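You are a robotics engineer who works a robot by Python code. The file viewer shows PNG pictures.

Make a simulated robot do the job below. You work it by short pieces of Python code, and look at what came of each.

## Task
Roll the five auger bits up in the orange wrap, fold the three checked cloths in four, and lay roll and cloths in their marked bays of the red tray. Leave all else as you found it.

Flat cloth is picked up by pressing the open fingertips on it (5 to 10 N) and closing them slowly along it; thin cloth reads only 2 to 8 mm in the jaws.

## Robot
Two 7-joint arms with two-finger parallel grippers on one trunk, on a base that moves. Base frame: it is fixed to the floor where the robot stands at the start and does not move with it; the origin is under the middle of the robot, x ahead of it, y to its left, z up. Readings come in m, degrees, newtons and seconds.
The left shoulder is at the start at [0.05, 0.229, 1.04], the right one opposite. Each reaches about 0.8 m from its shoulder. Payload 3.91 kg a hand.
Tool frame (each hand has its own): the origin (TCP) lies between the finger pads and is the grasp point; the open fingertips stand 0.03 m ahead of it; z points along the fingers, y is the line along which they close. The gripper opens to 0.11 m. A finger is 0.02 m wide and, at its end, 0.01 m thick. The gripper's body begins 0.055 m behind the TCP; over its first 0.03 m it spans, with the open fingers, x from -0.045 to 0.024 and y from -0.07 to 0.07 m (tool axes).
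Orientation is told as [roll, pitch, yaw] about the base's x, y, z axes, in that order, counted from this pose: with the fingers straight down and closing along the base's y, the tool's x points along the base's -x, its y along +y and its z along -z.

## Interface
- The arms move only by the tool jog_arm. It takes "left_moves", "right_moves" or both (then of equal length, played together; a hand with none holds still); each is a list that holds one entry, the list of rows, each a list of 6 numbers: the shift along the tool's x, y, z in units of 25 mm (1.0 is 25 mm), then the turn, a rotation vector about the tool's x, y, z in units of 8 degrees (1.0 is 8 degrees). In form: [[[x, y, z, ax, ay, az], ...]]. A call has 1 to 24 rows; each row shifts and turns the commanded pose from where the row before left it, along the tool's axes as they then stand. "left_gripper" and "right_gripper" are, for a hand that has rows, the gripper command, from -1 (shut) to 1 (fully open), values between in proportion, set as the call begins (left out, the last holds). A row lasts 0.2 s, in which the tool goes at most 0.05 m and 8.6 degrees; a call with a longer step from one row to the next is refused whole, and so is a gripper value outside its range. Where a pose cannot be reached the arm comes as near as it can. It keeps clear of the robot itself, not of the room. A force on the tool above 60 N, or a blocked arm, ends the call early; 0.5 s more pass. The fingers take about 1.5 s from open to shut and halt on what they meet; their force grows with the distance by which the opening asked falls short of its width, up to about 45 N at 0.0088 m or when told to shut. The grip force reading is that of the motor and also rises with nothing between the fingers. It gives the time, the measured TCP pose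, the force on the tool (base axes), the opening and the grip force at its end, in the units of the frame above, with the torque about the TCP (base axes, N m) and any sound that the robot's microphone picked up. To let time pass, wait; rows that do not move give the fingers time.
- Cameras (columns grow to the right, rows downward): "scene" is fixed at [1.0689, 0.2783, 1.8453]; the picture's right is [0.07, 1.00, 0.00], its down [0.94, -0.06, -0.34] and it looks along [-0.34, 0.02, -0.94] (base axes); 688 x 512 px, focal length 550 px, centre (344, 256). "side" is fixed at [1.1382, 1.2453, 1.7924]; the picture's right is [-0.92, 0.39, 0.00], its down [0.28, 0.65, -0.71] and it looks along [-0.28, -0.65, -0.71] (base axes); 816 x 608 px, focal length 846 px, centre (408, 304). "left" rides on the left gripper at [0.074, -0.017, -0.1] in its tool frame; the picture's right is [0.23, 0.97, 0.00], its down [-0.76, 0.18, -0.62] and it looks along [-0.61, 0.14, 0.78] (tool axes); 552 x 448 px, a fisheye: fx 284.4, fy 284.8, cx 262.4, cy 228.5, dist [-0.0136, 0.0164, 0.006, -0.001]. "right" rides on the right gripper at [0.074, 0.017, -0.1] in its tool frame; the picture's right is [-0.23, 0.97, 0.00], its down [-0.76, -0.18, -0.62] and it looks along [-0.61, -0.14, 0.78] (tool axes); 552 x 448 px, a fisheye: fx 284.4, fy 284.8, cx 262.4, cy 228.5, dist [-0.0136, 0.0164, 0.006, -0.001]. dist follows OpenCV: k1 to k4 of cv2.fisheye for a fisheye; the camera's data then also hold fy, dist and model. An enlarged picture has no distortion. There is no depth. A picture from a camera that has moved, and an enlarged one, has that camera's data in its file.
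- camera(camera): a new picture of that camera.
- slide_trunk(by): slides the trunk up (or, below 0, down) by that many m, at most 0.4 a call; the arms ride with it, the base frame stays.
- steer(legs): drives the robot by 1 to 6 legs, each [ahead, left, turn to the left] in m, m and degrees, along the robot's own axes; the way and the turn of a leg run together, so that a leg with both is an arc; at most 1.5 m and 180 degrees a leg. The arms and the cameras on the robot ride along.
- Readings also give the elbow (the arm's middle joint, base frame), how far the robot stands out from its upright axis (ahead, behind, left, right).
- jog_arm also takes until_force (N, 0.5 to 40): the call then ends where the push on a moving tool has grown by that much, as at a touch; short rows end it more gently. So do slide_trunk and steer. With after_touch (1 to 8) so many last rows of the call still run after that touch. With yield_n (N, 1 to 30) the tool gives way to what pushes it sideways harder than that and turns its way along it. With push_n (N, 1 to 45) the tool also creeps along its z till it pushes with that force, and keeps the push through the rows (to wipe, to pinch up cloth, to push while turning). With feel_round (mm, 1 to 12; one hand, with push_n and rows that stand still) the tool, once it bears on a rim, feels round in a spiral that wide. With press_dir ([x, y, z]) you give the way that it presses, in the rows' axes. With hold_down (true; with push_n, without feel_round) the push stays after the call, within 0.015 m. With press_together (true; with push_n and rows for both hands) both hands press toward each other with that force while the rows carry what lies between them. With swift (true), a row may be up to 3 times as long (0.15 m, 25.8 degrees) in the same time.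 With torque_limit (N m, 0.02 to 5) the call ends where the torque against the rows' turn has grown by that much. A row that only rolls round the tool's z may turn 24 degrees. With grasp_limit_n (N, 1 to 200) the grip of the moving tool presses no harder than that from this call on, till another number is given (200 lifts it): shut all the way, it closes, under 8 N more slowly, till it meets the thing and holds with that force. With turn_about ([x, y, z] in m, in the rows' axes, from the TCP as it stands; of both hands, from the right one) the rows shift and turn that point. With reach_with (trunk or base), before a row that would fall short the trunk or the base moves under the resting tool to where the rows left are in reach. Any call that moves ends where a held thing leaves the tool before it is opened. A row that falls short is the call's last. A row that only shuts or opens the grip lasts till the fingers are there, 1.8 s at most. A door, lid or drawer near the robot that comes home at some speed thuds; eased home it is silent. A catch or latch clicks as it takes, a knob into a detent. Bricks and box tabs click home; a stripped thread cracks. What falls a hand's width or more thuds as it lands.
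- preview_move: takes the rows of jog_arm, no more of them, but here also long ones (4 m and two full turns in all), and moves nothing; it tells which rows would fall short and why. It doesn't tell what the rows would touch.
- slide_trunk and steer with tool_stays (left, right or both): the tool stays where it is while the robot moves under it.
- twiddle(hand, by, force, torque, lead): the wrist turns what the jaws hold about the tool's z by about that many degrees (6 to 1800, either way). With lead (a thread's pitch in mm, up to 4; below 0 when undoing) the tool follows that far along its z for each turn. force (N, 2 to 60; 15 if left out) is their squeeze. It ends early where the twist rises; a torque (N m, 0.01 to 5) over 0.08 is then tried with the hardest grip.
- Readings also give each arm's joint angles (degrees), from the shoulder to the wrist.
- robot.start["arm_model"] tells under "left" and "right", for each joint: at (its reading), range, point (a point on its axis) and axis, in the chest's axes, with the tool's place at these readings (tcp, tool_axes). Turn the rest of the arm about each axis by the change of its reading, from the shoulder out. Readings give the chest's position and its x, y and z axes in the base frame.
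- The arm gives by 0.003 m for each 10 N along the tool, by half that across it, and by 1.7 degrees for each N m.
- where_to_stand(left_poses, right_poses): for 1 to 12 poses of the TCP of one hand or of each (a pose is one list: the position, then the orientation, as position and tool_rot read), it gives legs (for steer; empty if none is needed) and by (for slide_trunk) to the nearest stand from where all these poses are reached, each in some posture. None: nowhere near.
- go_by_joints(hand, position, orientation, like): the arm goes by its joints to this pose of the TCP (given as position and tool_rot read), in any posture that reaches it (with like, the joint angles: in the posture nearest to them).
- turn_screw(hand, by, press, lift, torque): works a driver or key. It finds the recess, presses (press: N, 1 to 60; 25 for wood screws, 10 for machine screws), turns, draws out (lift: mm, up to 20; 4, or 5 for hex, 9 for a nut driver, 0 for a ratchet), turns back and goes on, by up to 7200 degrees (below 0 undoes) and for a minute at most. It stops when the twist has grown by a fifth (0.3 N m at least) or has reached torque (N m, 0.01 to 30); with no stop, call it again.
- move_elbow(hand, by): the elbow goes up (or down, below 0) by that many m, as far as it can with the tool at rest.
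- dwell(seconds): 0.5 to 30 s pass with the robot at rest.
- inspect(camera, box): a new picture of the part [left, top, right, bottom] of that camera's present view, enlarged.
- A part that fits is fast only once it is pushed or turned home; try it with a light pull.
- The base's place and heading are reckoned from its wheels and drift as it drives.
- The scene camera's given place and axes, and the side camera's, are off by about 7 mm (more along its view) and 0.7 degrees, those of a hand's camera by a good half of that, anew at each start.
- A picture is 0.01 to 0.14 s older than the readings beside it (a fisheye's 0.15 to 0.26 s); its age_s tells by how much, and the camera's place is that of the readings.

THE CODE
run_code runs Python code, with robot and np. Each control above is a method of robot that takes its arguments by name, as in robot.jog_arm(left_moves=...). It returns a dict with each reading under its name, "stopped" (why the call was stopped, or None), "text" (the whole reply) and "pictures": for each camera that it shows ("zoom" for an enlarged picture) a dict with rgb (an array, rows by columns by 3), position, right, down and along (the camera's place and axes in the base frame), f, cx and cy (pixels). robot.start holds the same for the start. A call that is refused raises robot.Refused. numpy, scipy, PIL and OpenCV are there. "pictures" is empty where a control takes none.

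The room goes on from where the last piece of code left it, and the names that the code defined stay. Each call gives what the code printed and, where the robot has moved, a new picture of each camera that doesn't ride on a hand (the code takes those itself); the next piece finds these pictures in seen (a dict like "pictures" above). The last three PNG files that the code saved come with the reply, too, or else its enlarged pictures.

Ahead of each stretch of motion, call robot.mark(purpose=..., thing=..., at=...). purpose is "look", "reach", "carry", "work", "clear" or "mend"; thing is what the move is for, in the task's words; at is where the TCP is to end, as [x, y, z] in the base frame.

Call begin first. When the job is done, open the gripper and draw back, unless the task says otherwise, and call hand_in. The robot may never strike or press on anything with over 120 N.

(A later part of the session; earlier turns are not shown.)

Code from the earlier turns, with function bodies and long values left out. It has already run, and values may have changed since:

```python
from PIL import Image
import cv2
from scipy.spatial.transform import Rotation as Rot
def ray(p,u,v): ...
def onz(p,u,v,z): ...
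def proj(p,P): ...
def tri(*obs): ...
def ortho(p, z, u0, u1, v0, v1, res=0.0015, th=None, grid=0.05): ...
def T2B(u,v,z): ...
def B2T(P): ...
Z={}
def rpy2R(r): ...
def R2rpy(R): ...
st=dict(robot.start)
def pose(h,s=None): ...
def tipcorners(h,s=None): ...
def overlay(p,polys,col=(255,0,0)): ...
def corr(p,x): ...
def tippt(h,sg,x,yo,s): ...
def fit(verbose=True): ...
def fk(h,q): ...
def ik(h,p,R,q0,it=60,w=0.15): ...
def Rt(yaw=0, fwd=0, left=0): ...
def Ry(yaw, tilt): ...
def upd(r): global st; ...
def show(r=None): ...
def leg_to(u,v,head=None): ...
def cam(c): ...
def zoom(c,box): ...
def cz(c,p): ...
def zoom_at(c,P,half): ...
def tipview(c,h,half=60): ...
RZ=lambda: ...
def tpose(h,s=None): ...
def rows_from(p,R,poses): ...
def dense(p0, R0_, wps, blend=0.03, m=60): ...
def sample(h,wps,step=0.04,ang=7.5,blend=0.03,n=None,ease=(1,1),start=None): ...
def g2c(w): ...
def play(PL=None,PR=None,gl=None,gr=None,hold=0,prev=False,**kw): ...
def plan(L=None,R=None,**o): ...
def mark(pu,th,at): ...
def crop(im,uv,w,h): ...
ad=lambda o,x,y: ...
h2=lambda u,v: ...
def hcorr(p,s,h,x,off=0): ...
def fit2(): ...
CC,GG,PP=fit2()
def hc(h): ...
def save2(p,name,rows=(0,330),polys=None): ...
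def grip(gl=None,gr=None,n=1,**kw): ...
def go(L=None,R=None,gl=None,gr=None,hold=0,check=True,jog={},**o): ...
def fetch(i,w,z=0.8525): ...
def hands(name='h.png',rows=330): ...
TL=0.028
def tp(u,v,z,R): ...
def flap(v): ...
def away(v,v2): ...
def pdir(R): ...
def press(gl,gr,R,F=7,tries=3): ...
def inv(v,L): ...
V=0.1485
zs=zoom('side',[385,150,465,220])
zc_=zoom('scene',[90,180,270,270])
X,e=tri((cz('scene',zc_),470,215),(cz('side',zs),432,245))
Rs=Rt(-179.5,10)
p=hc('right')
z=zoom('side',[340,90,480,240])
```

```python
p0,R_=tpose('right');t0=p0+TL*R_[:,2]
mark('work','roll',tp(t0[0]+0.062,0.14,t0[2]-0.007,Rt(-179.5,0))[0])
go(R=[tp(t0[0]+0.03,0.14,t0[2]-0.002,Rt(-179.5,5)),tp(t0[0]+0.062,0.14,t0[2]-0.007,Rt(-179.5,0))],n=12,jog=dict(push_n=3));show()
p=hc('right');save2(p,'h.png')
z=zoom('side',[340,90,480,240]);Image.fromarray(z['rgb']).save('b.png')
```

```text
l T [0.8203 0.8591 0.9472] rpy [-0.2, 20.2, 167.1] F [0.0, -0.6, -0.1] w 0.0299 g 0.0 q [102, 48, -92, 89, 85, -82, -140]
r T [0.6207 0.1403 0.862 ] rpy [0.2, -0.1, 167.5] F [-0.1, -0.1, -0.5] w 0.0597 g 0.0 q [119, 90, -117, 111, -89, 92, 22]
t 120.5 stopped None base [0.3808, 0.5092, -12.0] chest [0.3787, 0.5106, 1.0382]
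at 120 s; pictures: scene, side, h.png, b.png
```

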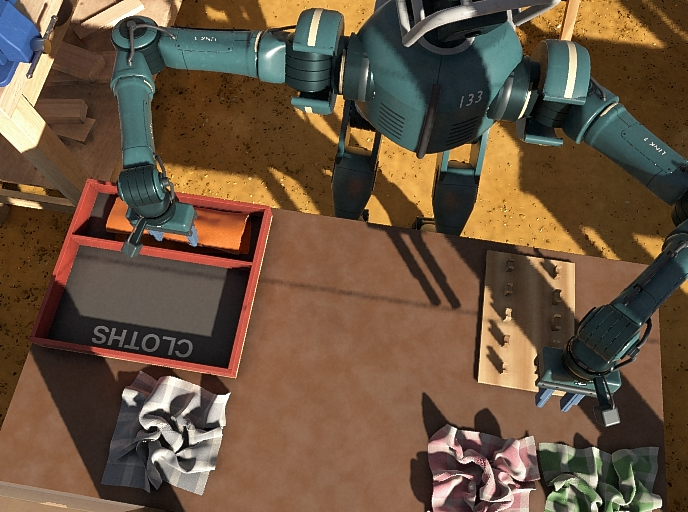

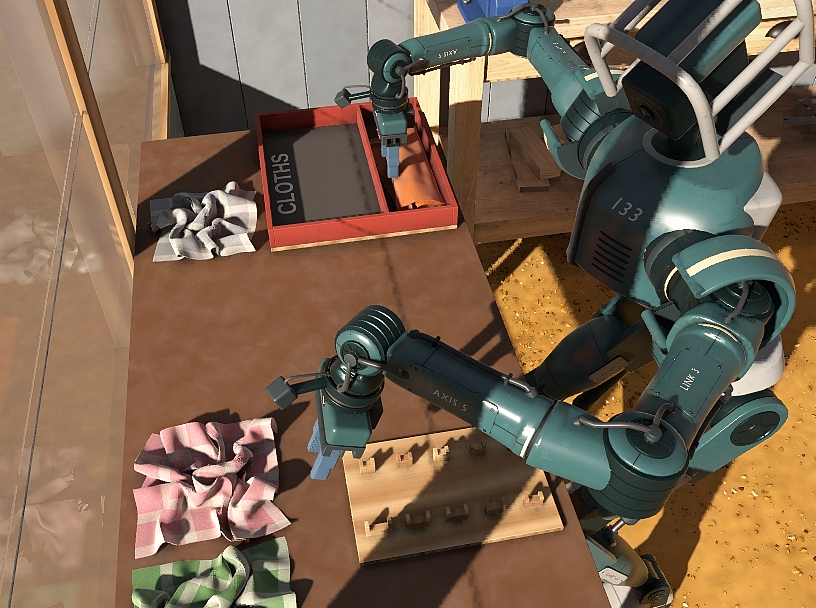

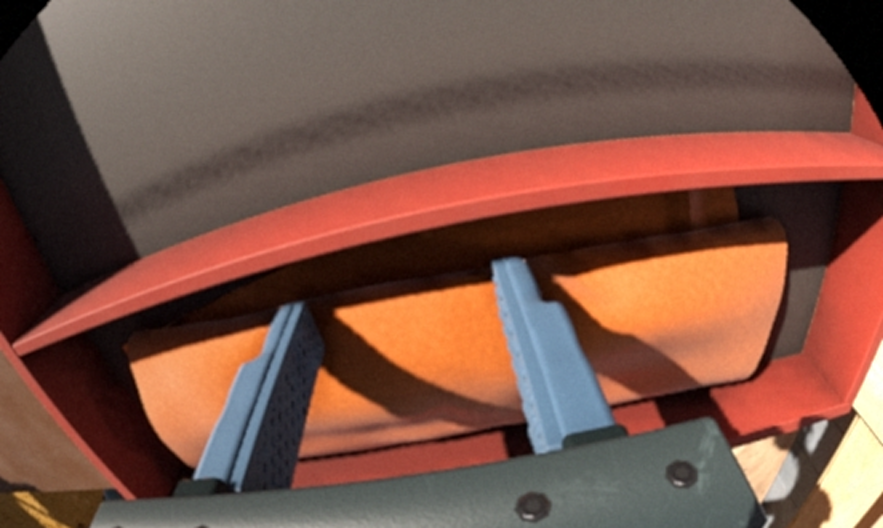

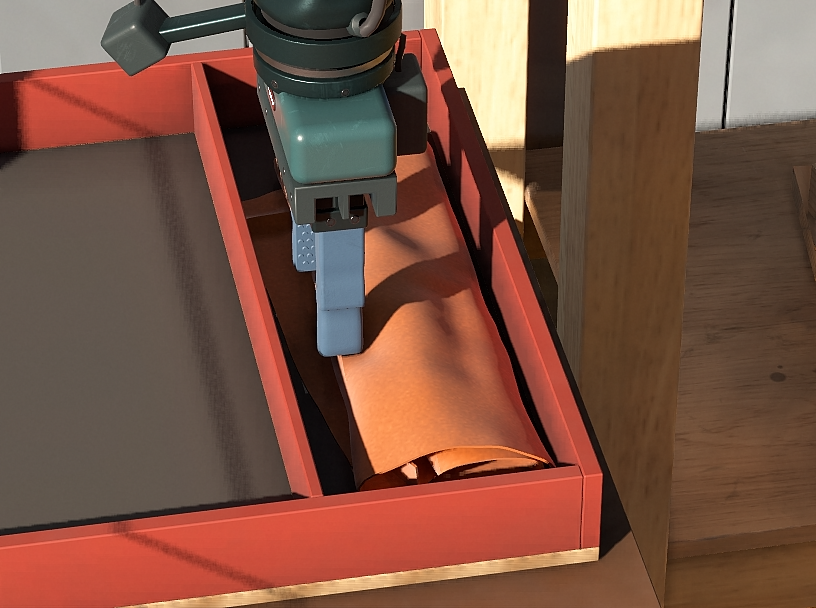

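```python
z=zoom('scene',[60,170,290,300])
A=ortho(cz('scene',z),0.818,0.51,0.68,-0.07,0.31,0.0005);B=ortho(p,0.818,0.51,0.68,-0.07,0.31,0.0005)
Image.fromarray(np.vstack([A,B])).save('a.png')
```

```text
at 120 s; pictures: a.png
```

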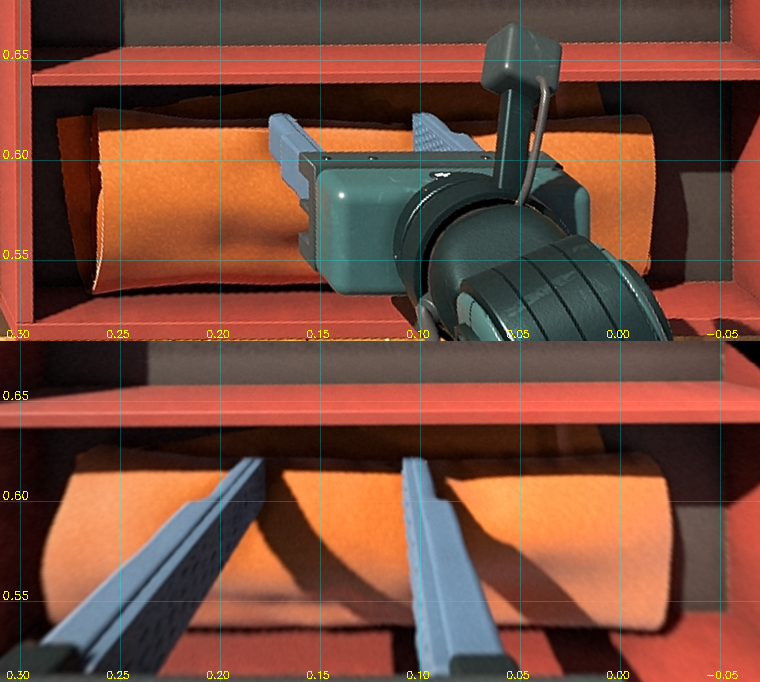

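```python
Rs=Rt(-179.5,8)
mark('reach','roll',tp(0.556,0.13,0.835,Rs)[0])
go(R=[tp(0.615,0.135,0.862,Rt(-179.5,2)),tp(0.556,0.13,0.862,Rs),tp(0.556,0.13,0.846,Rs)],step=0.02,blend=0.015)
r=go(R=[tp(0.556,0.13,0.820,Rs)],n=7,ease=(0,0),jog=dict(until_force=3.5));show()
p0,R_=tpose('right');t0=p0+TL*R_[:,2];print(t0)
mark('work','roll',tp(t0[0]+0.056,0.13,t0[2],Rt(-179.5,0))[0])
go(R=[tp(t0[0]+0.056,0.13,t0[2]-0.003,Rt(-179.5,2))],n=12,jog=dict(push_n=5));show()
p=hc('right');save2(p,'h.png')
z=zoom('side',[340,90,480,240]);Image.fromarray(z['rgb']).save('b.png')
```

```text
l T [0.8202 0.8593 0.947 ] rpy [-0.2, 20.2, 167.1] F [0.2, -0.3, -0.3] w 0.0299 g 0.1 q [102, 48, -92, 89, 85, -82, -140]
r T [0.5516 0.1306 0.8585] rpy [0.0, 8.3, 167.6] F [-0.8, -0.3, 0.4] w 0.0597 g 0.1 q [122, 111, -112, 127, -97, 95, 18]
t 124.0 stopped stopped in row 6 (right hand): the force on the tool changed by as much as was asked; the commanded pose now lies on the row's line, as far along as the tool got base [0.3808, 0.5092, -12.0] chest [0.3787, 0.5107, 1.0383]
[0.5556 0.1307 0.8308]
l T [0.8196 0.8594 0.9478] rpy [-0.1, 20.3, 167.1] F [0.2, -0.2, -0.1] w 0.0299 g 0.1 q [102, 48, -92, 89, 85, -82, -140]
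r T [0.6082 0.13   0.8609] rpy [-0.2, 1.3, 168.3] F [-9.3, 1.5, 7.4] w 0.0597 g 0.0 q [119, 94, -115, 113, -90, 93, 19]
t 126.9 stopped None base [0.3808, 0.5092, -12.0] chest [0.378, 0.5111, 1.0386]
at 127 s; pictures: scene, side, h.png, b.png
```

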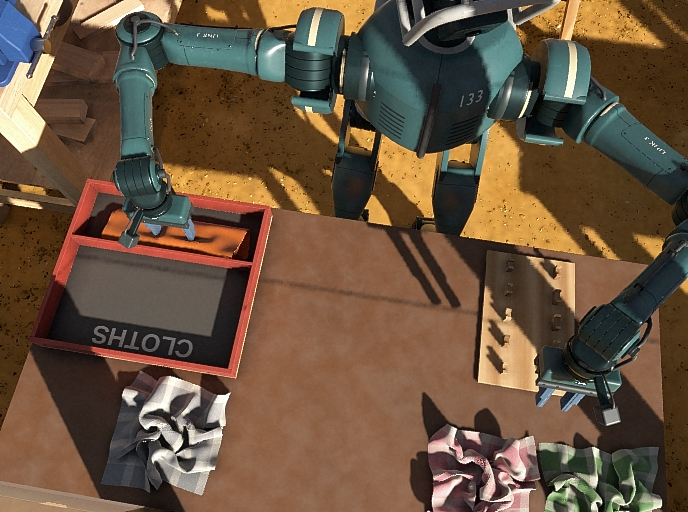

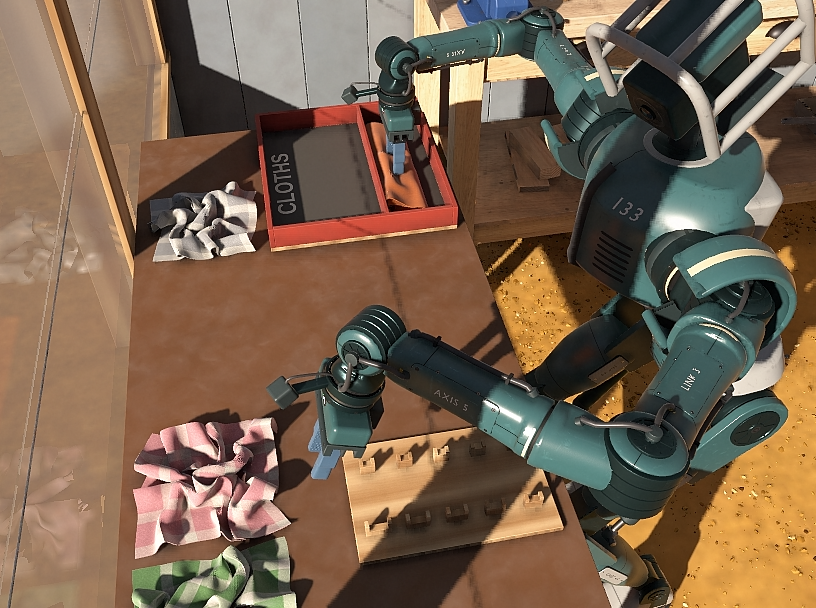

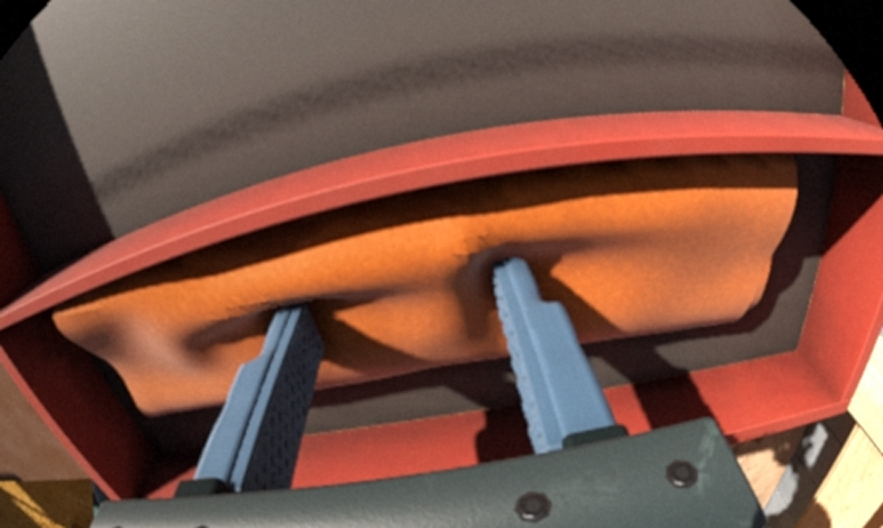

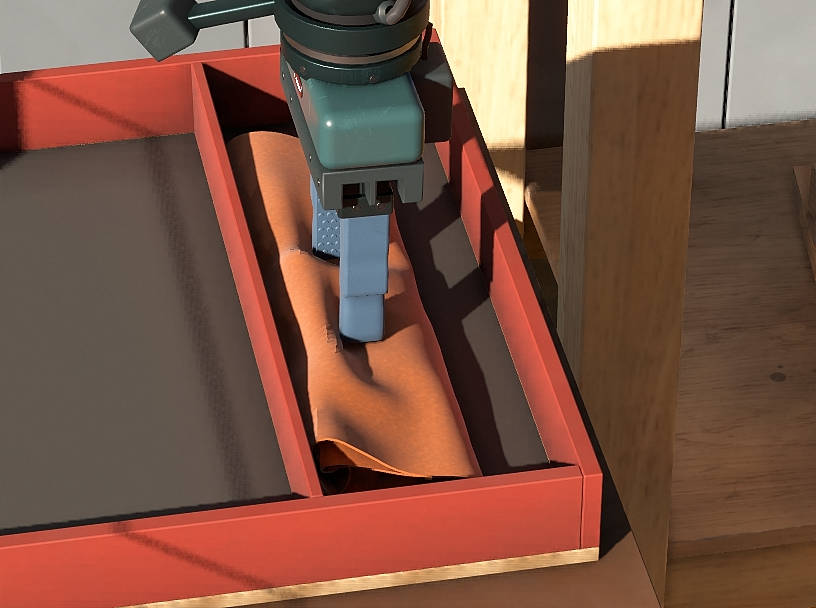

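```python
mark('clear','roll',(0.61,0.14,0.93))
p0,R_=tpose('right')
go(R=[(p0+[-0.004,0,0.06],R_),tp(0.70,0.40,0.93,Rt(-180,10)),tp(0.82,0.60,0.92,Rt(-180,25))],gr=0.035,step=0.04,blend=0.035);show()
Hp={h:hc(h) for h in('left','right')}
z=zoom('scene',[60,170,290,300]);A=ortho(cz('scene',z),0.825,0.51,0.68,-0.07,0.31,0.0005);Image.fromarray(A).save('a.png')
def hzoom(h,box):
    p=zoom(h,box);return hcorr(p,st,h,CC[h])
zl=hzoom('left',[230,0,480,170]);Image.fromarray(zl['rgb']).save('h.png');print(zl['rgb'].shape)
zs=cz('side',zoom('side',[120,400,310,570]));zc_=cz('scene',zoom('scene',[410,410,560,512]))
Image.fromarray(np.hstack([zs['rgb'][:512],zc_['rgb']])).save('b.png')
```

```text
l T [0.8203 0.8593 0.9472] rpy [-0.2, 20.2, 167.0] F [0.2, -0.5, -0.2] w 0.0299 g 0.1 q [102, 48, -92, 89, 85, -82, -140]
r T [0.8152 0.5978 0.9423] rpy [0.2, 25.5, 166.6] F [0.0, -0.3, -0.8] w 0.0348 g 0.0 q [111, 9, -105, 79, -92, 74, 73]
t 130.6 stopped None base [0.3808, 0.5092, -12.0] chest [0.3786, 0.5104, 1.0384]
(552, 552, 3)
at 131 s; pictures: scene, side, a.png, h.png, b.png
```

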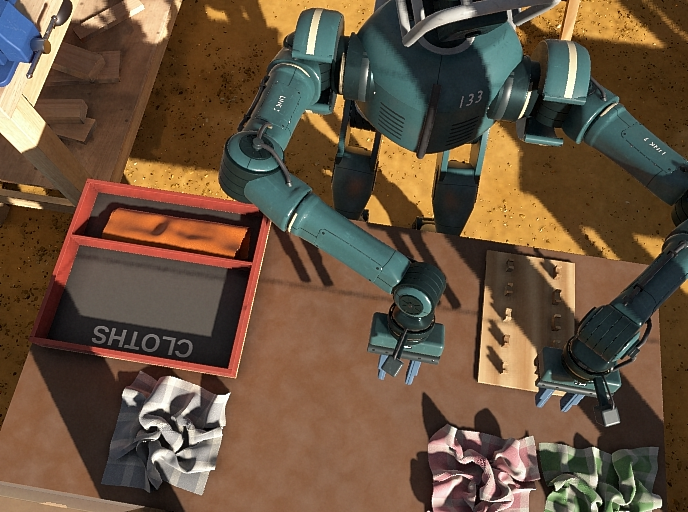

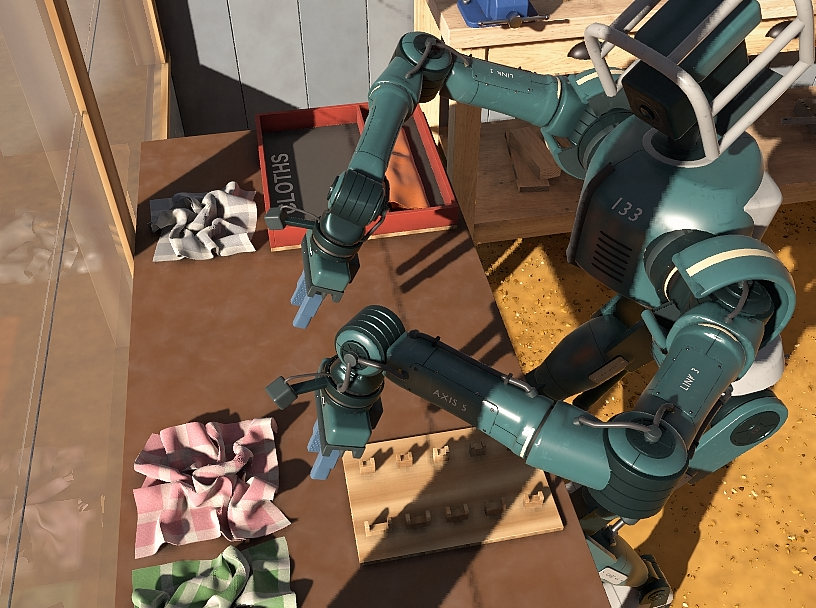

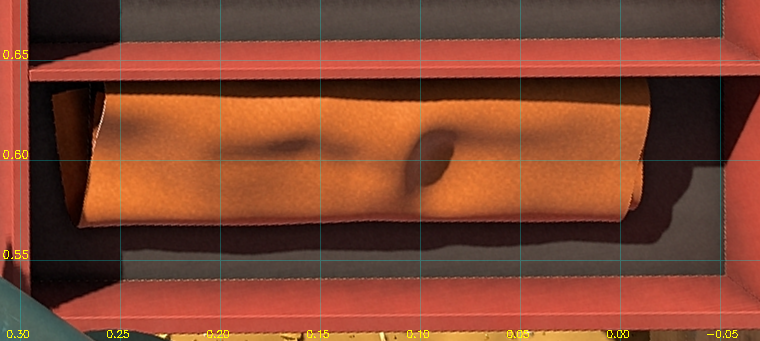

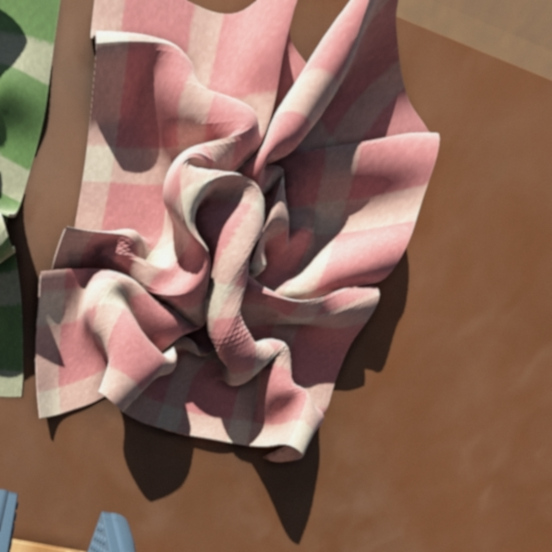

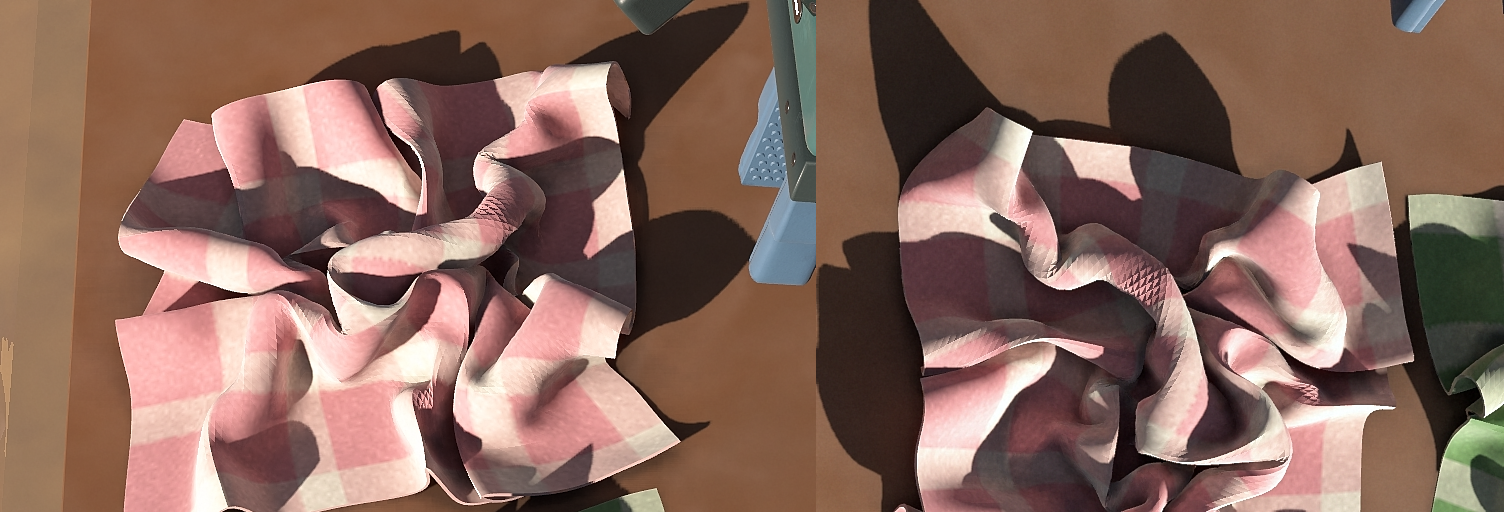

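```python
def T3(*obs):
    X,e=tri(*obs);return B2T(X).round(4),round(e,4)
print('near-left',T3((zs,680,441),(zc_,565,163),(zl,39,417)))
print('arch top',T3((zs,615,63),(zc_,172,108),(zl,300,458)))
print('arch foot near edge',T3((zs,610,105),(zc_,216,132)))
print('far-left',T3((cz('side',Z['pink_sd']),174,464),(zl,95,-60)))
zr=hzoom('right',[40,0,300,200]);Image.fromarray(zr['rgb']).resize((828,828),Image.BICUBIC).save('h.png')
Image.fromarray(cv2.resize(Hp['right']['rgb'][:330],None,fx=1.3,fy=1.3)).save('a.png')
```

```text
near-left (array([0.8745, 0.8686, 0.8094]), np.float64(0.0012))
arch top (array([0.8834, 0.7077, 0.833 ]), np.float64(0.0015))
arch foot near edge (array([0.8876, 0.726 , 0.8291]), np.float64(0.0001))
far-left (array([1.0729, 0.884 , 0.8141]), np.float64(0.0024))
at 131 s; pictures: h.png, a.png
```

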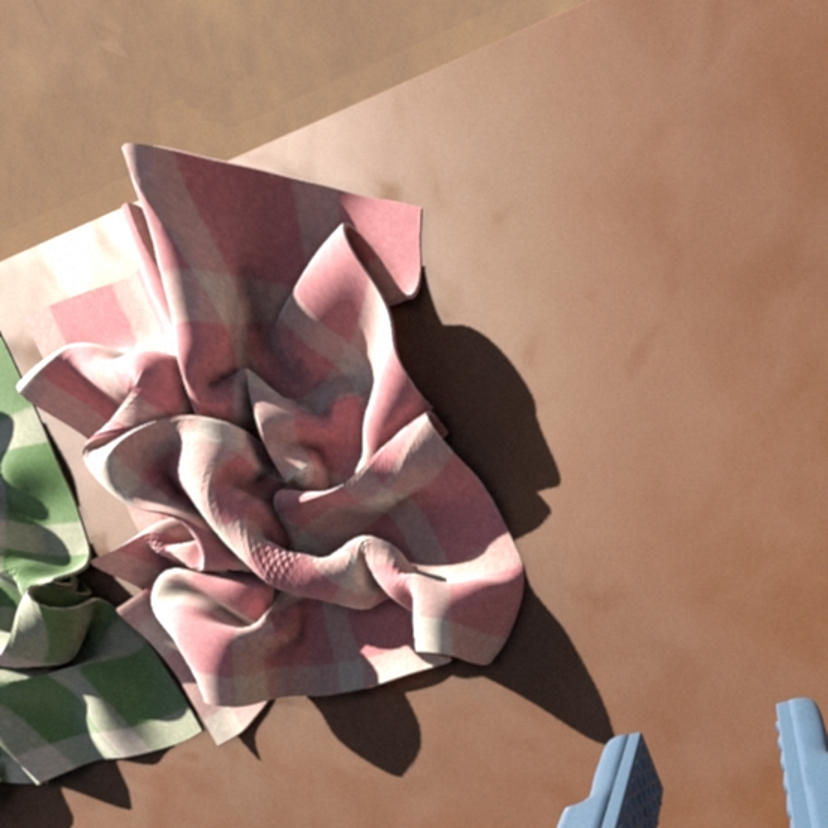

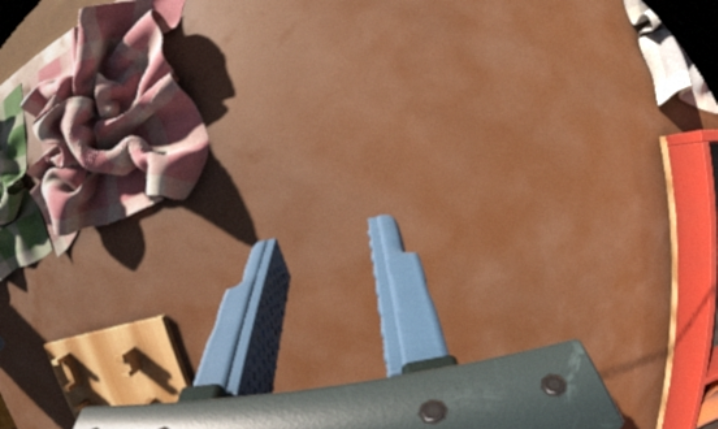

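```python
print('tip',T3((zs,628,116),(zc_,172,108),(zr,488/1.5,664/1.5)))
print('top',T3((zs,612,63),(zc_,216,132),(zr,416/1.5,651/1.5)))
print('near-left',T3((zs,680,441),(zc_,565,163),(zl,39,417),(zr,219/1.5,743/1.5)))
print('side edge',T3((zc_,84,205),(zr,522/1.5,577/1.5)))
print('far-right',T3((zs,184,120),(zr,422/1.5,207/1.5)))
A=ortho(zc_,0.82,0.84,1.02,0.66,0.92,0.0003,grid=0.02);Image.fromarray(A).save('a.png')
```

```text
tip (array([0.8805, 0.7135, 0.8049]), np.float64(0.0018))
top (array([0.8862, 0.7209, 0.847 ]), np.float64(0.0034))
near-left (array([0.8744, 0.8685, 0.8086]), np.float64(0.0014))
side edge (array([0.9187, 0.6868, 0.7935]), np.float64(0.0039))
far-right (array([1.0577, 0.6829, 0.8029]), np.float64(0.0009))
at 131 s; pictures: a.png
```

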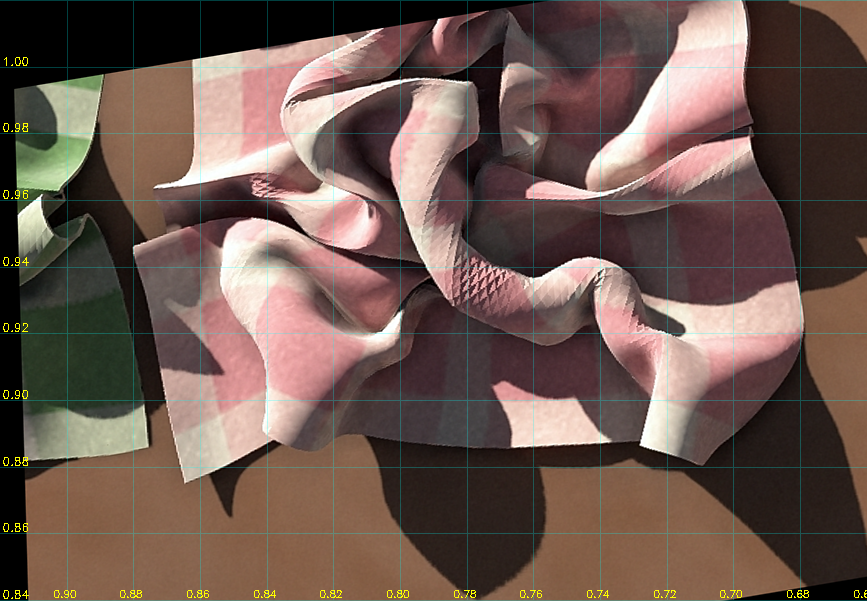

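```python
def Rc(yaw,tilt): return Rot.from_euler('z',yaw+180,degrees=True).as_matrix()@Rt(-180,tilt)
def pv(L=None,R=None): return play(L,R,prev=True)['text']
RL,RR=Rc(-120,8),Rc(-170,38)
gL=(0.8744+0.009*0.87,0.8685-0.009*0.49);gR=(0.894,0.716)
seqL=[tp(*gL,0.86,RL),tp(*gL,0.803,RL),tp(0.87,0.86,0.93,Rc(-130,20)),tp(0.80,0.72,1.11,Rc(-160,40)),tp(0.62,0.655,1.11,Rc(-160,35)),tp(0.80,0.655,0.95,Rc(-150,25)),tp(0.66,0.655,0.805,RL)]
seqR=[tp(0.87,0.71,0.86,RR),tp(*gR,0.822,RR),tp(0.87,0.68,0.93,RR),tp(0.80,0.49,1.11,Rc(-180,40)),tp(0.62,0.405,1.11,Rc(-180,35)),tp(0.80,0.405,0.95,Rc(-180,30)),tp(0.66,0.405,0.805,Rc(-170,30))]
print(pv(seqL,seqR))
```

```text
every row is in reach
at 131 s; pictures: scene, side
```

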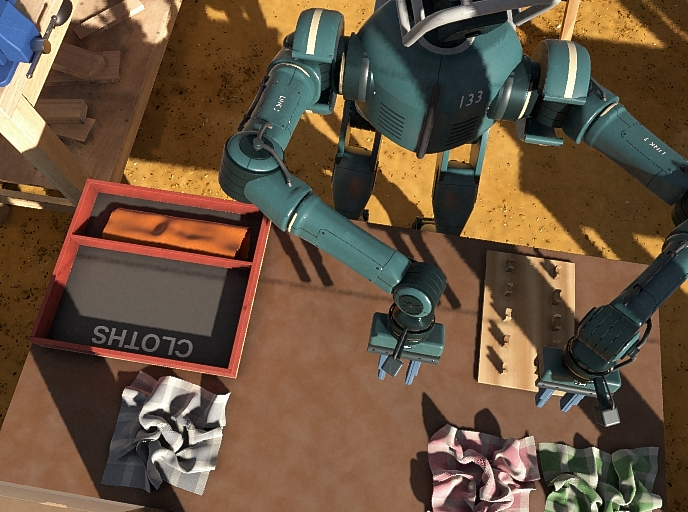

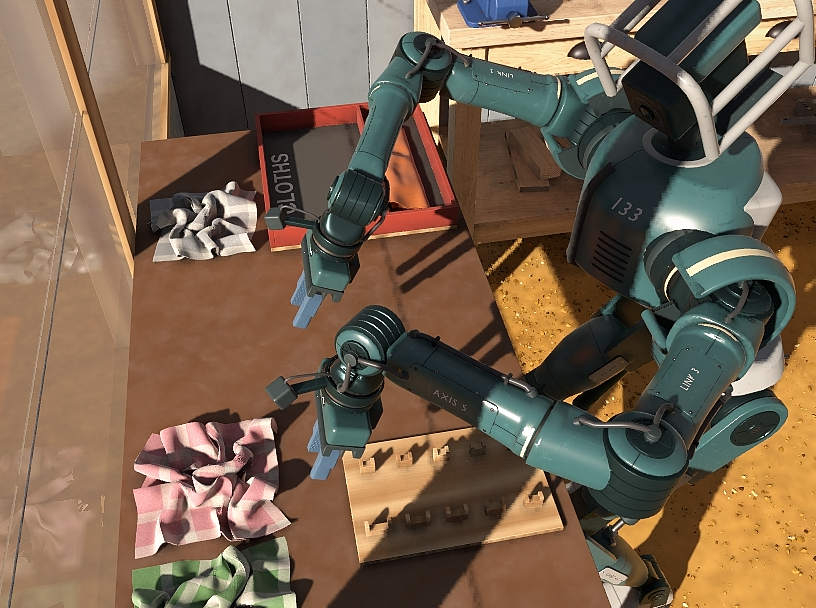

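```python
mark('reach','pink checked cloth',tp(*gL,0.804,RL)[0])
go(L=[tp(*gL,0.875,RL),tp(*gL,0.808,RL)],R=[tp(0.862,0.708,0.868,RR),tp(0.893,0.716,0.826,RR)],gl=0.034,gr=0.048,step=0.02,blend=0.02)
press(0.034,None,RL,F=6);show()
p,q=hands()
```

```text
l T [0.8802 0.8608 0.8312] rpy [0.3, 8.1, -132.7] F [-0.8, 0.7, 4.9] w 0.0338 g 0.0 q [90, 27, -95, 52, 85, -85, -96]
r T [0.8753 0.7135 0.8488] rpy [-0.1, 38.1, 177.3] F [0.0, -1.3, 0.0] w 0.0479 g 0.1 q [97, -12, -112, 53, -106, 56, 67]
t 134.6 stopped None base [0.3808, 0.5092, -12.0] chest [0.3783, 0.5105, 1.038]
at 135 s; pictures: scene, side, h.png
```

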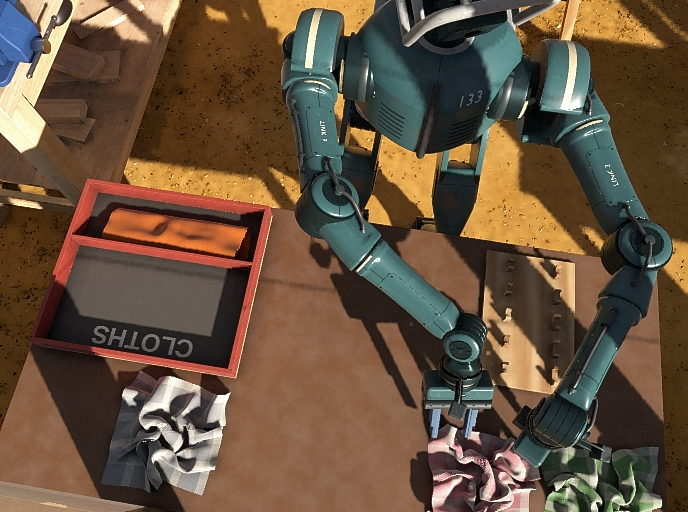

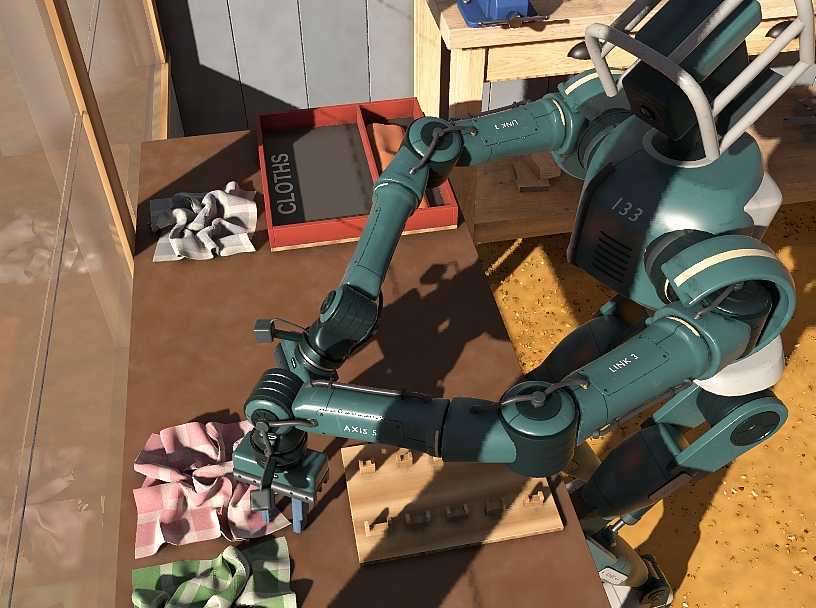

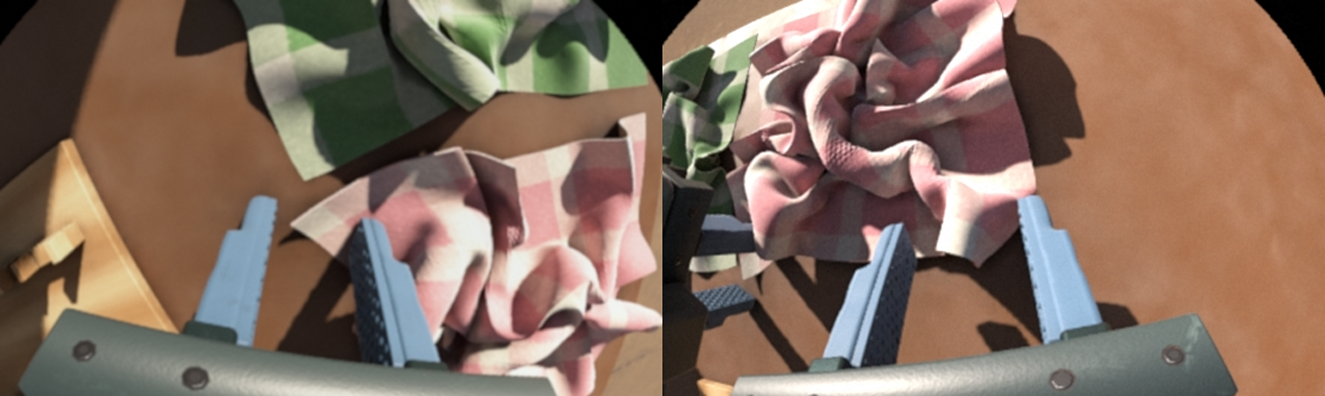

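```python
grip(gl=0,n=4,push_n=6,press_dir=pdir(RL),grasp_limit_n=30)
grip(gr=0,n=1,grasp_limit_n=30);show()
p,q=hands()
```

```text
l T [0.8806 0.8601 0.8312] rpy [0.4, 8.0, -132.9] F [-0.7, -0.7, 6.6] w 0.0017 g 27.5 q [90, 27, -95, 52, 85, -85, -96]
r T [0.8745 0.7134 0.8488] rpy [-0.3, 38.1, 177.3] F [0.3, -0.8, 0.1] w 0.0024 g 30.0 q [97, -12, -112, 53, -106, 56, 68]
t 138.8 stopped None base [0.3808, 0.5092, -12.0] chest [0.3781, 0.5103, 1.0379]
at 139 s; pictures: scene, side, h.png
```

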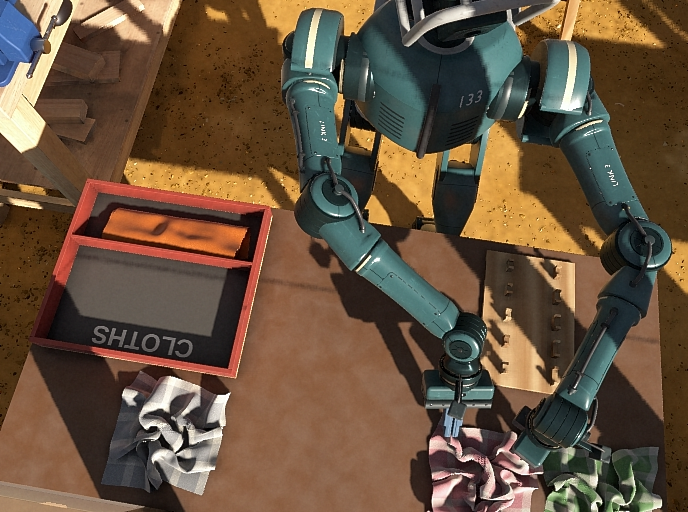

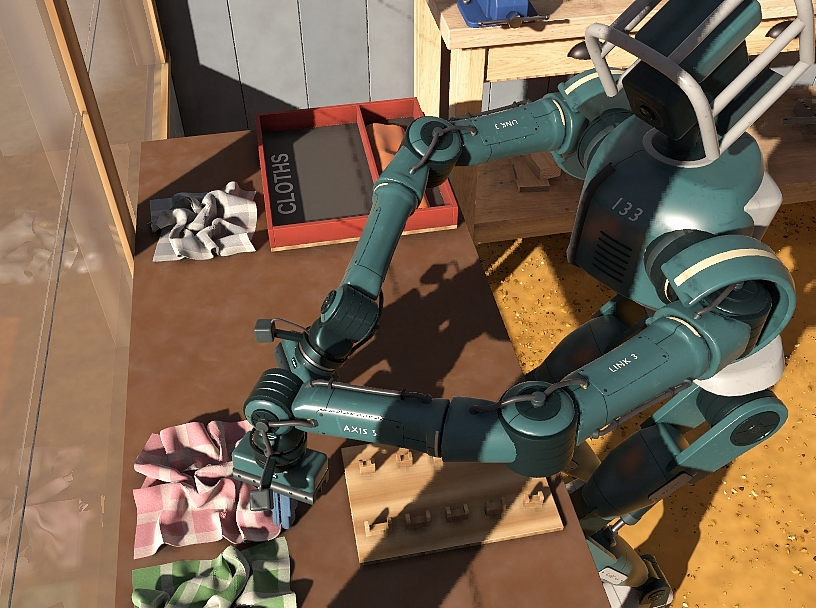

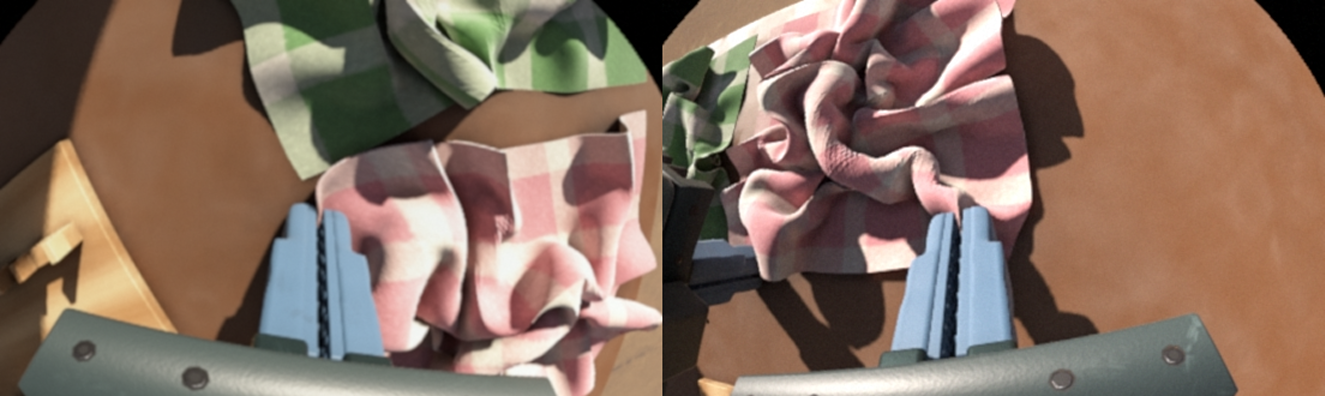

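```python
RLh,RRh=Rc(-150,35),Rc(-185,38)
mark('carry','pink checked cloth',tp(0.70,0.625,1.13,RLh)[0])
go(L=[tp(0.885,0.86,0.90,Rc(-125,15)),tp(0.875,0.83,1.05,Rc(-140,32)),tp(0.80,0.68,1.13,RLh),tp(0.70,0.625,1.13,RLh)],
   R=[tp(0.885,0.70,0.905,RR),tp(0.865,0.655,1.05,Rc(-175,40)),tp(0.80,0.49,1.13,RRh),tp(0.70,0.43,1.13,RRh)],step=0.032,blend=0.05,hold=2);show()
p,q=hands()
zs=cz('side',zoom('side',[220,60,520,380]));zc_=cz('scene',zoom('scene',[240,130,520,360]))
Image.fromarray(np.hstack([zs['rgb'][48:560,100:716],zc_['rgb']])).save('b.png')
```

```text
l T [0.688  0.6159 1.1494] rpy [-0.2, 34.5, -162.8] F [0.2, -0.6, -0.4] w 0.0015 g 27.5 q [140, 9, -98, 87, 105, -101, -80]
r T [0.6832 0.4333 1.1527] rpy [0.1, 38.0, 161.9] F [0.4, -1.2, -0.3] w 0.0024 g 29.7 q [140, 41, -95, 111, -82, 93, 74]
t 143.2 stopped None base [0.3809, 0.5092, -12.0] chest [0.3789, 0.5105, 1.0382]
at 144 s; pictures: scene, side, h.png, b.png
```

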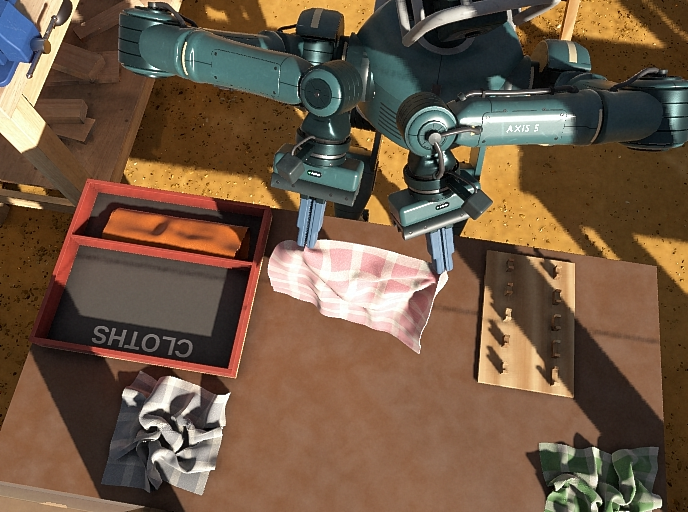

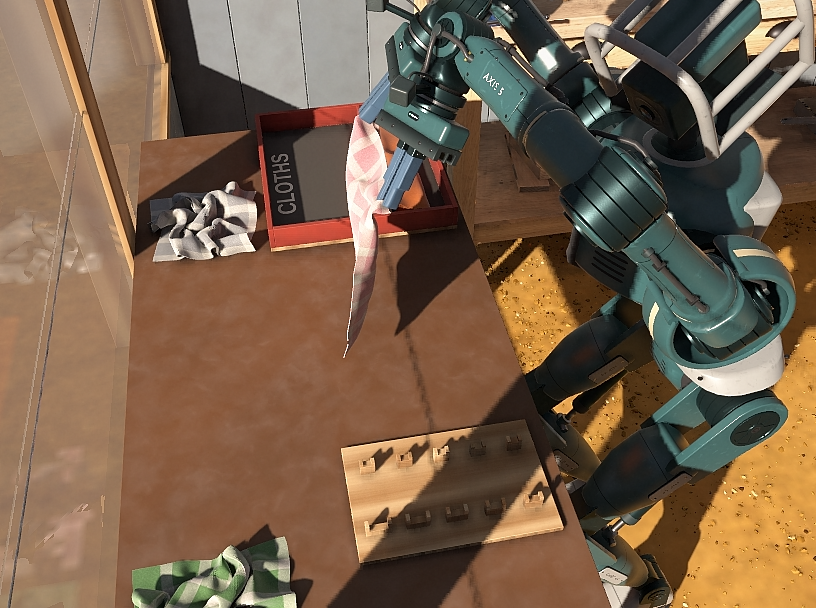

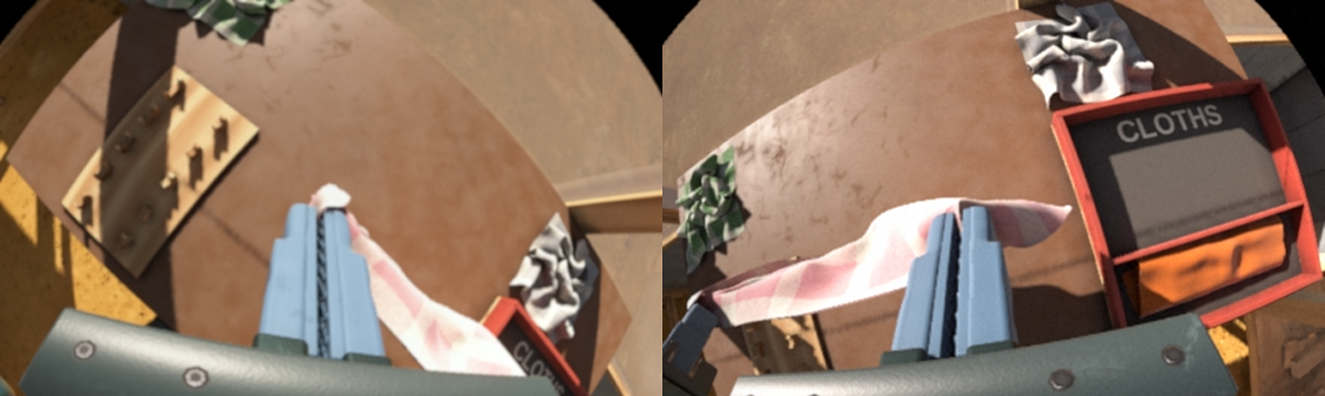

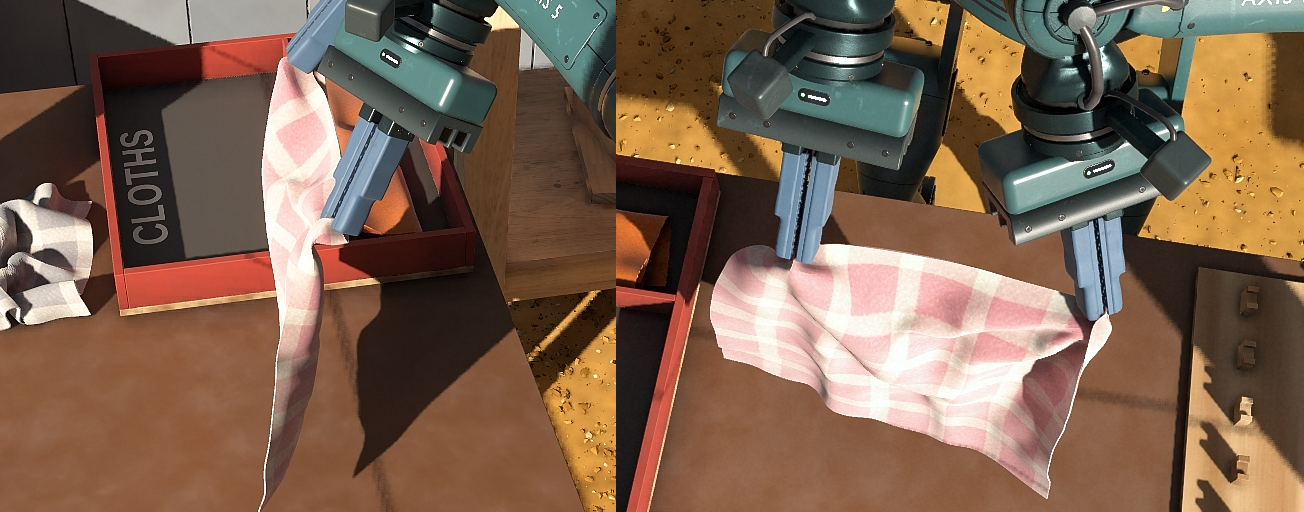

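```python
sdp=cz('side',seen['side'])
print('bottom-left',T3((zc_,432,498),(sdp,344,357)))
z1=cz('scene',zoom('scene',[255,225,465,365]));z2=cz('side',zoom('side',[300,100,430,370]))
zr=hzoom('right',[130,100,400,300])
Image.fromarray(np.hstack([z1['rgb'],zr['rgb'][20:532]])).save('a.png');Image.fromarray(z2['rgb'][:,250:560]).save('b.png')
```

```text
bottom-left (array([0.7718, 0.6396, 0.8634]), np.float64(0.0))
at 146 s; pictures: a.png, b.png
```

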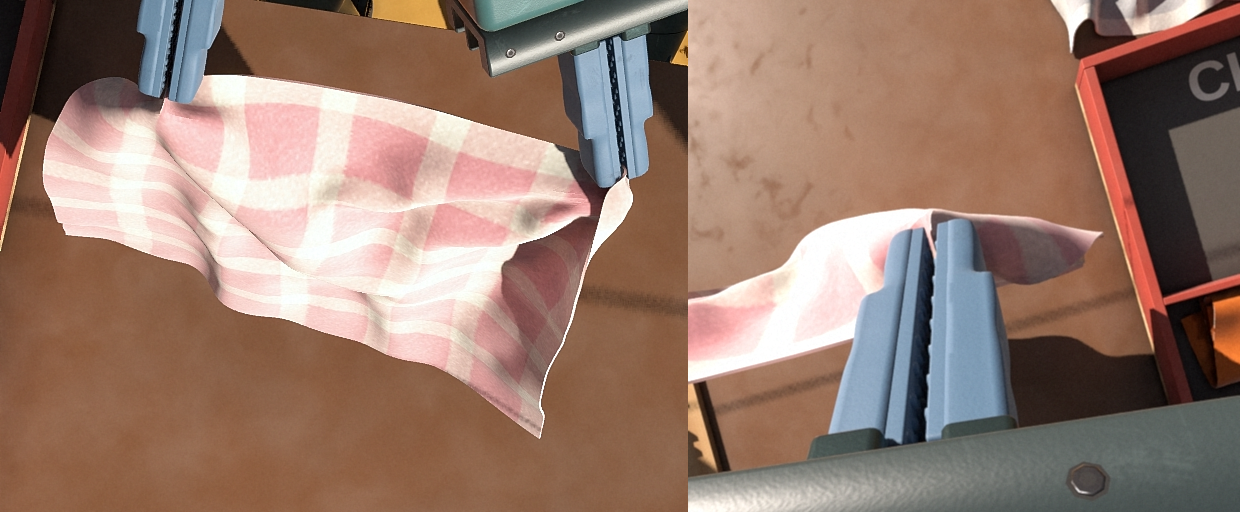

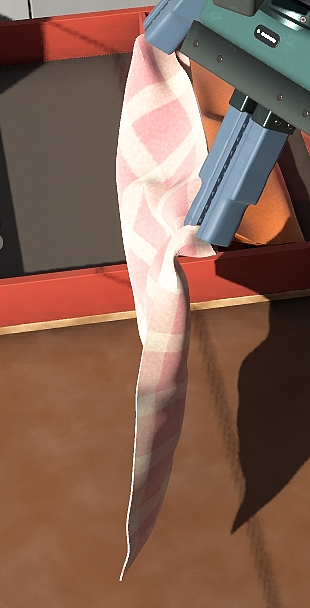

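```python
print(T3((z1,65,235),(zr,415,252)),T3((z1,65,235),(zr,395,283)),T3((z1,65,235),(z2,250+146,345)))
print(T3((z1,540,438),(z2,250+121,581)))
print(T3((z1,220,302),(z2,250+143,345)))
def pair(u,z,tl,tr,vl=0.625,vr=0.43,yl=-150,yr=-185): return tp(u,vl,z,Rc(yl,tl)),tp(u,vr,z,Rc(yr,tr))
for t in(10,20):
    S_=[pair(0.58,1.085,t,t+10),pair(0.66,1.06,t,t+10),pair(0.84,0.95,15,25),pair(0.68,0.81,8,30)]
    print(t,pv([s[0] for s in S_],[s[1] for s in S_]))
```

```text
(array([0.7116, 0.3565, 0.9228]), np.float64(0.0098)) (array([0.6968, 0.3575, 0.8667]), np.float64(0.0002)) (array([0.697 , 0.3519, 0.815 ]), np.float64(0.0146))
(array([0.7653, 0.6399, 0.8601]), np.float64(0.0001))
(array([0.7257, 0.4531, 0.8966]), np.float64(0.0027))
10 every row is in reach
20 every row is in reach
at 146 s; pictures: scene, side
```

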